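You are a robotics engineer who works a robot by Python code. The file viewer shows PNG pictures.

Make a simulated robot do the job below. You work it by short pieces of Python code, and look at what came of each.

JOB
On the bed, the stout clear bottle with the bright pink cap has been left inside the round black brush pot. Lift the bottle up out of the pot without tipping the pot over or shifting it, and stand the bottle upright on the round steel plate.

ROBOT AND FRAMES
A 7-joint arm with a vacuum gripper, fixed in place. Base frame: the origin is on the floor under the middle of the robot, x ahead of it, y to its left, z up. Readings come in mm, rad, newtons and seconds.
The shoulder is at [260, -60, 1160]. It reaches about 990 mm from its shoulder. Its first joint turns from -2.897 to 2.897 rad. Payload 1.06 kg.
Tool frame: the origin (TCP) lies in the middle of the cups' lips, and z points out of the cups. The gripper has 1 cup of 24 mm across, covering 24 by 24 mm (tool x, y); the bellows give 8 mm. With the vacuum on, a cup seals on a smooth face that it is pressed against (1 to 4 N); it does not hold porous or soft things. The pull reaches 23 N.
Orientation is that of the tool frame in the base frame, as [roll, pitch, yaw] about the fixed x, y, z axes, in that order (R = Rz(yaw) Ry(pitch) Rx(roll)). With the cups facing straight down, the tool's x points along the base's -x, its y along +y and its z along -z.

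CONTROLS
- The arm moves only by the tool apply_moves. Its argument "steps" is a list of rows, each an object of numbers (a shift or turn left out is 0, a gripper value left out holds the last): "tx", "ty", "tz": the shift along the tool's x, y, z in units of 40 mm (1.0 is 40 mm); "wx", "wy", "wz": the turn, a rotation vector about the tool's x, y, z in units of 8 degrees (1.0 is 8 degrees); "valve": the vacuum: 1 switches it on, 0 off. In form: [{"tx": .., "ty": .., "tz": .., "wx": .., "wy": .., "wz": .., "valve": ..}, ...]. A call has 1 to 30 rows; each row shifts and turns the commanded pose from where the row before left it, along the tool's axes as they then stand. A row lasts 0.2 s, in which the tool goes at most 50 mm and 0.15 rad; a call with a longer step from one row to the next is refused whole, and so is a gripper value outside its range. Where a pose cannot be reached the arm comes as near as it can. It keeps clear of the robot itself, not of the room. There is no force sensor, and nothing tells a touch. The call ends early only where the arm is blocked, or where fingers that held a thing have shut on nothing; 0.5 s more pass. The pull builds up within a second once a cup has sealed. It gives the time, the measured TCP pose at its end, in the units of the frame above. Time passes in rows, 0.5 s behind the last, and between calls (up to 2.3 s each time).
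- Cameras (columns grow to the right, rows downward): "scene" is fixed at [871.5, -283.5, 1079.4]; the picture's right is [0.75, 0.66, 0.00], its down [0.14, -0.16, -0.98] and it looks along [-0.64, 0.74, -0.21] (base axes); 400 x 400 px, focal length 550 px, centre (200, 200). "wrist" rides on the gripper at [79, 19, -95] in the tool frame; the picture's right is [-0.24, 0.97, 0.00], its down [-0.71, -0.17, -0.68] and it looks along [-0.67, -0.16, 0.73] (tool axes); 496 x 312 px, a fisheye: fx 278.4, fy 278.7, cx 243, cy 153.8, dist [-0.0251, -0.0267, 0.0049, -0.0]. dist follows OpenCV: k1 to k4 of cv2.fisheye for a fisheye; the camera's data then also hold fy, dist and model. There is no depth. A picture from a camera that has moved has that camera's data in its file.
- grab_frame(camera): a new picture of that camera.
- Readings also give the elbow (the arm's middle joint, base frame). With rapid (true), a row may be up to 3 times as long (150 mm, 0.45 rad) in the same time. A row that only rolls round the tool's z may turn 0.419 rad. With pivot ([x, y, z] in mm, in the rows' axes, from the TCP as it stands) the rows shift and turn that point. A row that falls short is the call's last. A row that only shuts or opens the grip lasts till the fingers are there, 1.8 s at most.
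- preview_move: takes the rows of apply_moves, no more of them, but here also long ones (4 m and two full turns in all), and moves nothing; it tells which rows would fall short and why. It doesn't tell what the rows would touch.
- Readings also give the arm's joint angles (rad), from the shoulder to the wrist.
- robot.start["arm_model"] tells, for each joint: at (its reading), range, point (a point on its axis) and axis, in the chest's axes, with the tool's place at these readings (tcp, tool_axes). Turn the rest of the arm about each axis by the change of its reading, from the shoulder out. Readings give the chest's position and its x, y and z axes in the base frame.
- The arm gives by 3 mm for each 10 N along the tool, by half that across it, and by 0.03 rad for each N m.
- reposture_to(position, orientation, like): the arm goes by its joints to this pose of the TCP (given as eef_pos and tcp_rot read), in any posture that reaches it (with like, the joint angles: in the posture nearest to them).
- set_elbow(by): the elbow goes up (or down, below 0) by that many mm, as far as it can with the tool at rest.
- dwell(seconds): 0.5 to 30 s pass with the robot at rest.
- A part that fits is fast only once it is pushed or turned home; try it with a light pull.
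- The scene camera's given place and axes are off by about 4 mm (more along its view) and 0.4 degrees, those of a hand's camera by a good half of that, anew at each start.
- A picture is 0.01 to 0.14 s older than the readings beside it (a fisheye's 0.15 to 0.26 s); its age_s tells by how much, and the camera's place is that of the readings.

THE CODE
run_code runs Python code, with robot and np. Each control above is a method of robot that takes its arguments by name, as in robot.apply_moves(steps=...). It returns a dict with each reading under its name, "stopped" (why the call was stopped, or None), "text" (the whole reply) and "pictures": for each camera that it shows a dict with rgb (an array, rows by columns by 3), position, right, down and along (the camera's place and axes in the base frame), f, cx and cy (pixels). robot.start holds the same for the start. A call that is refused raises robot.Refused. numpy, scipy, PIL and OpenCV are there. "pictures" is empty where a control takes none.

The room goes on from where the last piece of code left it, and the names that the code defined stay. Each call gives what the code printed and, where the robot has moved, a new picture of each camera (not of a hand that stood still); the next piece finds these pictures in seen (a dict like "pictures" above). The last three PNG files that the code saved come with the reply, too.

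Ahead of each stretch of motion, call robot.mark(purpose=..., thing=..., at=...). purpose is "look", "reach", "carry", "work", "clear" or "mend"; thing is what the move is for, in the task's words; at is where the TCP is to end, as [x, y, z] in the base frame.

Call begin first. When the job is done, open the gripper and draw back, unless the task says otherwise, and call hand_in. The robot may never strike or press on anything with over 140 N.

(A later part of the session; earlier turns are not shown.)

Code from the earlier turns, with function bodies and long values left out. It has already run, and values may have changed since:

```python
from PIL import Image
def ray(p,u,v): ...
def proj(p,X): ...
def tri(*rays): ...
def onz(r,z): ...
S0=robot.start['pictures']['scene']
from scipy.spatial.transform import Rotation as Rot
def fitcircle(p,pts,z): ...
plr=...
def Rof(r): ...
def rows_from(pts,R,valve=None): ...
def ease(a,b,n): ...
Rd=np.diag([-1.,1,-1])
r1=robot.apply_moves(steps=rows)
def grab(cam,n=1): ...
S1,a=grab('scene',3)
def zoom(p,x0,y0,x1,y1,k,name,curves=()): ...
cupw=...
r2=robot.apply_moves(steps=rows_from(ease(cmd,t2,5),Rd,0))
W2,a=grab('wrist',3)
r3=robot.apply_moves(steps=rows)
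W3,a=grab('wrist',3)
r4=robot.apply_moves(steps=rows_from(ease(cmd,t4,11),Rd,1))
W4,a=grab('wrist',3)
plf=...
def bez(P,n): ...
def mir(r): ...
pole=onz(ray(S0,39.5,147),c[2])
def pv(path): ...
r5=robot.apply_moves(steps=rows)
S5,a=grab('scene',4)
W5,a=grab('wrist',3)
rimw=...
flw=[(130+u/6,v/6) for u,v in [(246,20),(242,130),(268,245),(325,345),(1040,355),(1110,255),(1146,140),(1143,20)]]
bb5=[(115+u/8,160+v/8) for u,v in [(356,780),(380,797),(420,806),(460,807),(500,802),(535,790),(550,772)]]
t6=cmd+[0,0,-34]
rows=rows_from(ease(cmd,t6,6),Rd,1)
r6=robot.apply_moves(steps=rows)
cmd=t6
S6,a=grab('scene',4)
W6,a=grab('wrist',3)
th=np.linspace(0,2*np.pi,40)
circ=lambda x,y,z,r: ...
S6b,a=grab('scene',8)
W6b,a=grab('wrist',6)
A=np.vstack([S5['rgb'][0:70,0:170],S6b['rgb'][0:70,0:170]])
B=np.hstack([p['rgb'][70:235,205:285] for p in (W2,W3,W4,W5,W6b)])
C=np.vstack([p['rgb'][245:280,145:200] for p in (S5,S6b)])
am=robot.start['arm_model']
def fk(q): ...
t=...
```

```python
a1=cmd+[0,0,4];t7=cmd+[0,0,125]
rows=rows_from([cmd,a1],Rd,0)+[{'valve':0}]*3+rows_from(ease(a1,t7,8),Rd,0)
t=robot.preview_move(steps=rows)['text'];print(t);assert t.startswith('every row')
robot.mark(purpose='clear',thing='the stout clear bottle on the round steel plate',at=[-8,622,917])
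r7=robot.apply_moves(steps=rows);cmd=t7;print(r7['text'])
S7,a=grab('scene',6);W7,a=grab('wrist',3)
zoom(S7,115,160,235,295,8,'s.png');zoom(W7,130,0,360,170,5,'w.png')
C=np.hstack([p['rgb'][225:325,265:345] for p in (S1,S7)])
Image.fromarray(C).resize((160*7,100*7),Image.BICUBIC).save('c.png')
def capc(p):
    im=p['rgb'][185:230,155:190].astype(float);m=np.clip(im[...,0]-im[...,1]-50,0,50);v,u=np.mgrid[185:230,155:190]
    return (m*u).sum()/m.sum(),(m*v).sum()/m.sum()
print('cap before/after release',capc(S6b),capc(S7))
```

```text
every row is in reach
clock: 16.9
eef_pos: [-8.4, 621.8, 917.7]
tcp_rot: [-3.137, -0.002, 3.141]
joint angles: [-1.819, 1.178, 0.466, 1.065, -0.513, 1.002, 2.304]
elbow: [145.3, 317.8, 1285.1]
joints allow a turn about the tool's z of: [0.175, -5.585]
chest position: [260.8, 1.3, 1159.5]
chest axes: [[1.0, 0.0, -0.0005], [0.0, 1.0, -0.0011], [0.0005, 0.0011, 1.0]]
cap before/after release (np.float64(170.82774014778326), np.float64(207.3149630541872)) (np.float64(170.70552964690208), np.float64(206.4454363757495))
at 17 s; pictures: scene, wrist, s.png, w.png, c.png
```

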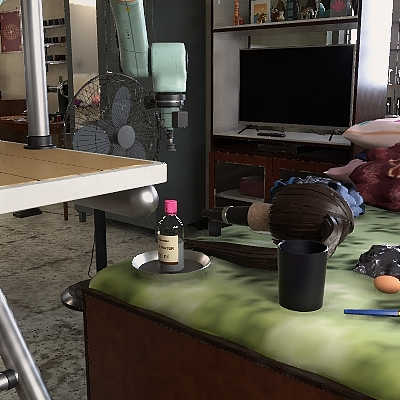

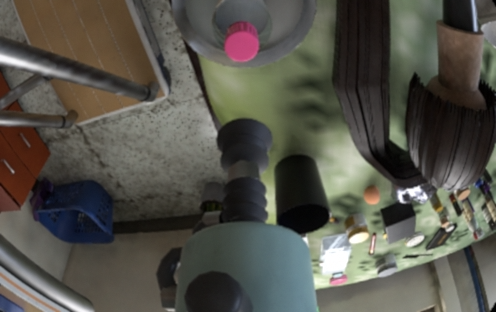

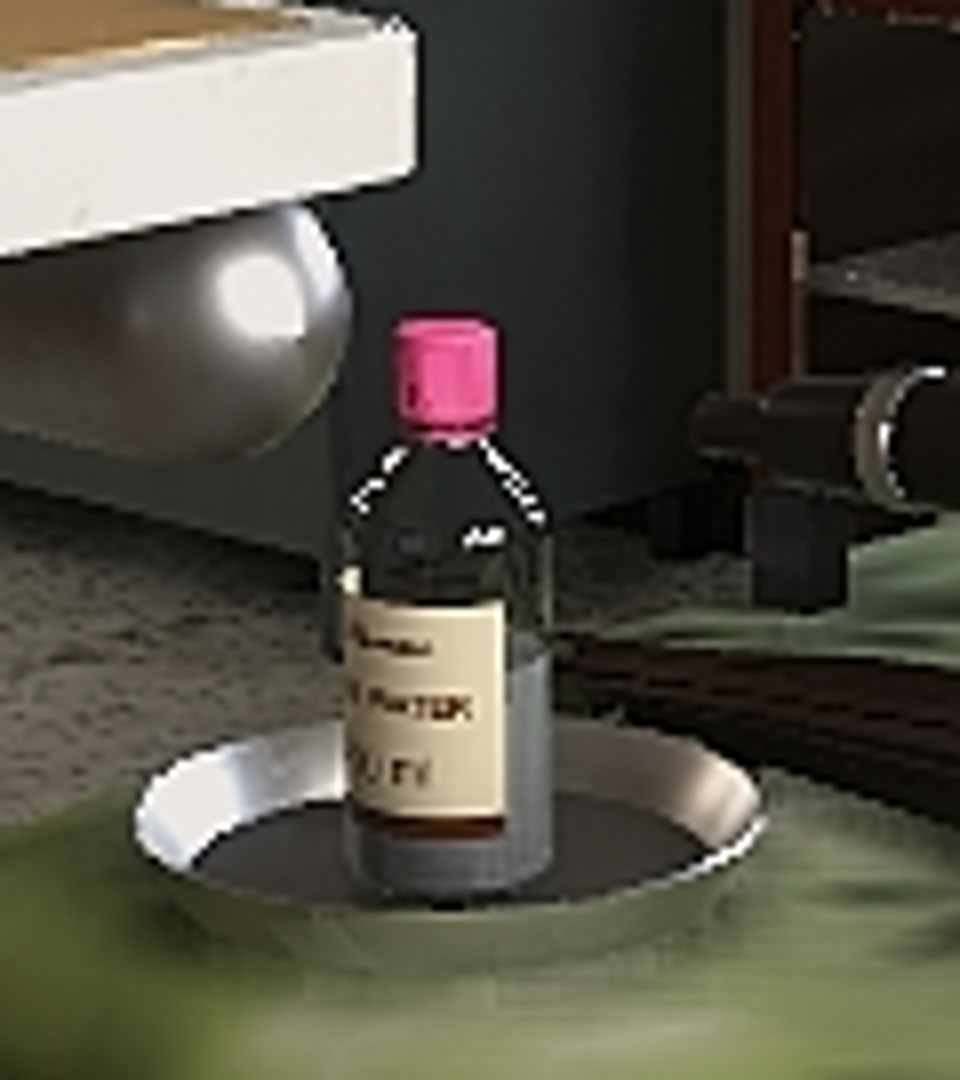

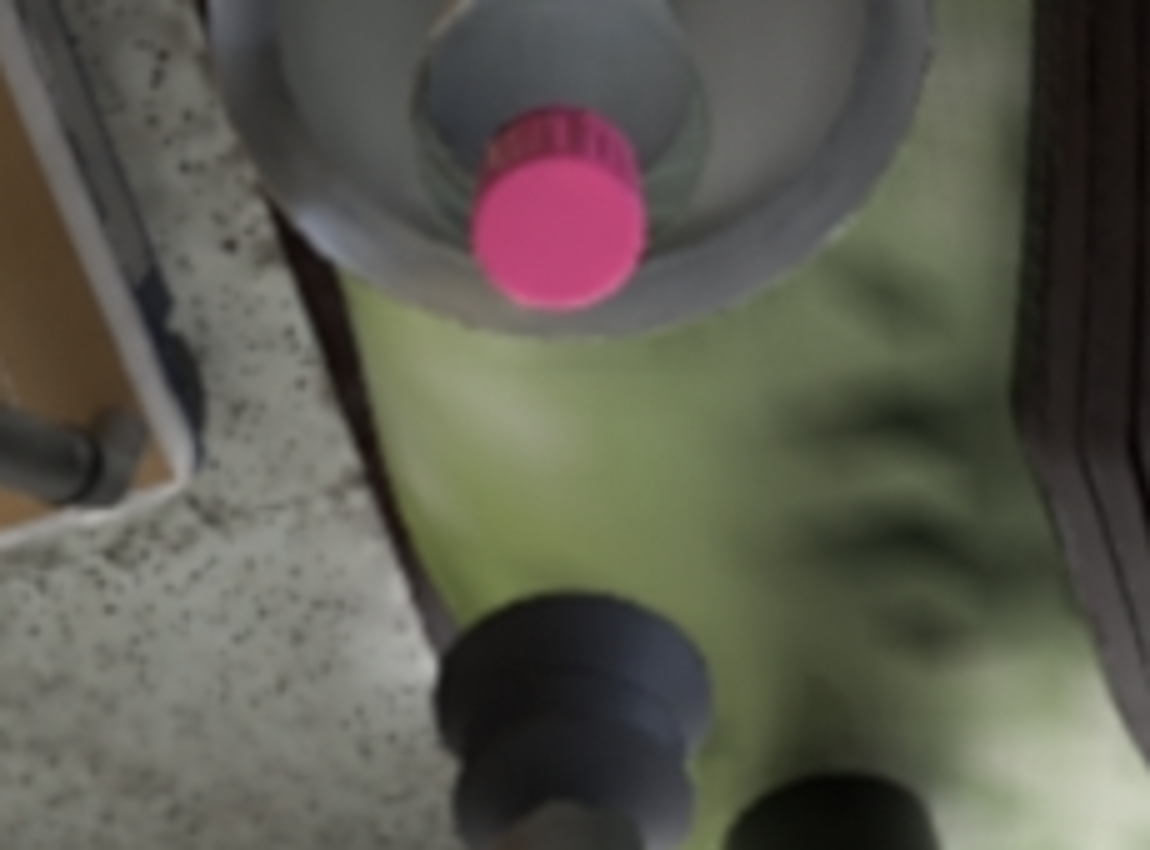

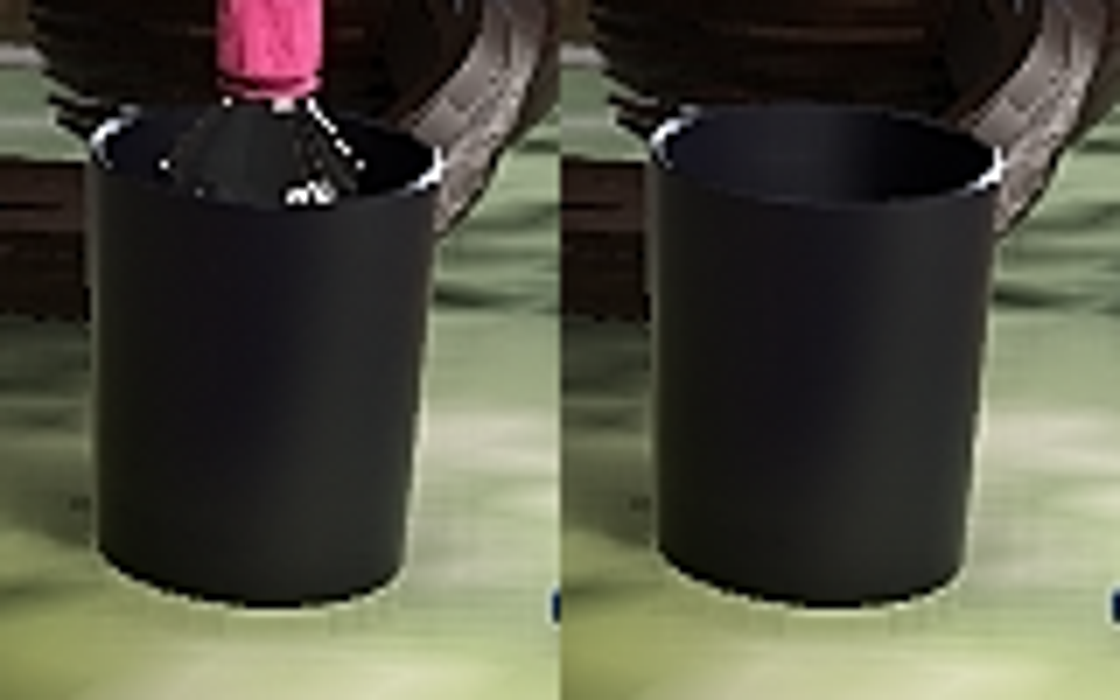

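Request:
hand_in()

```text
Handed in.
```

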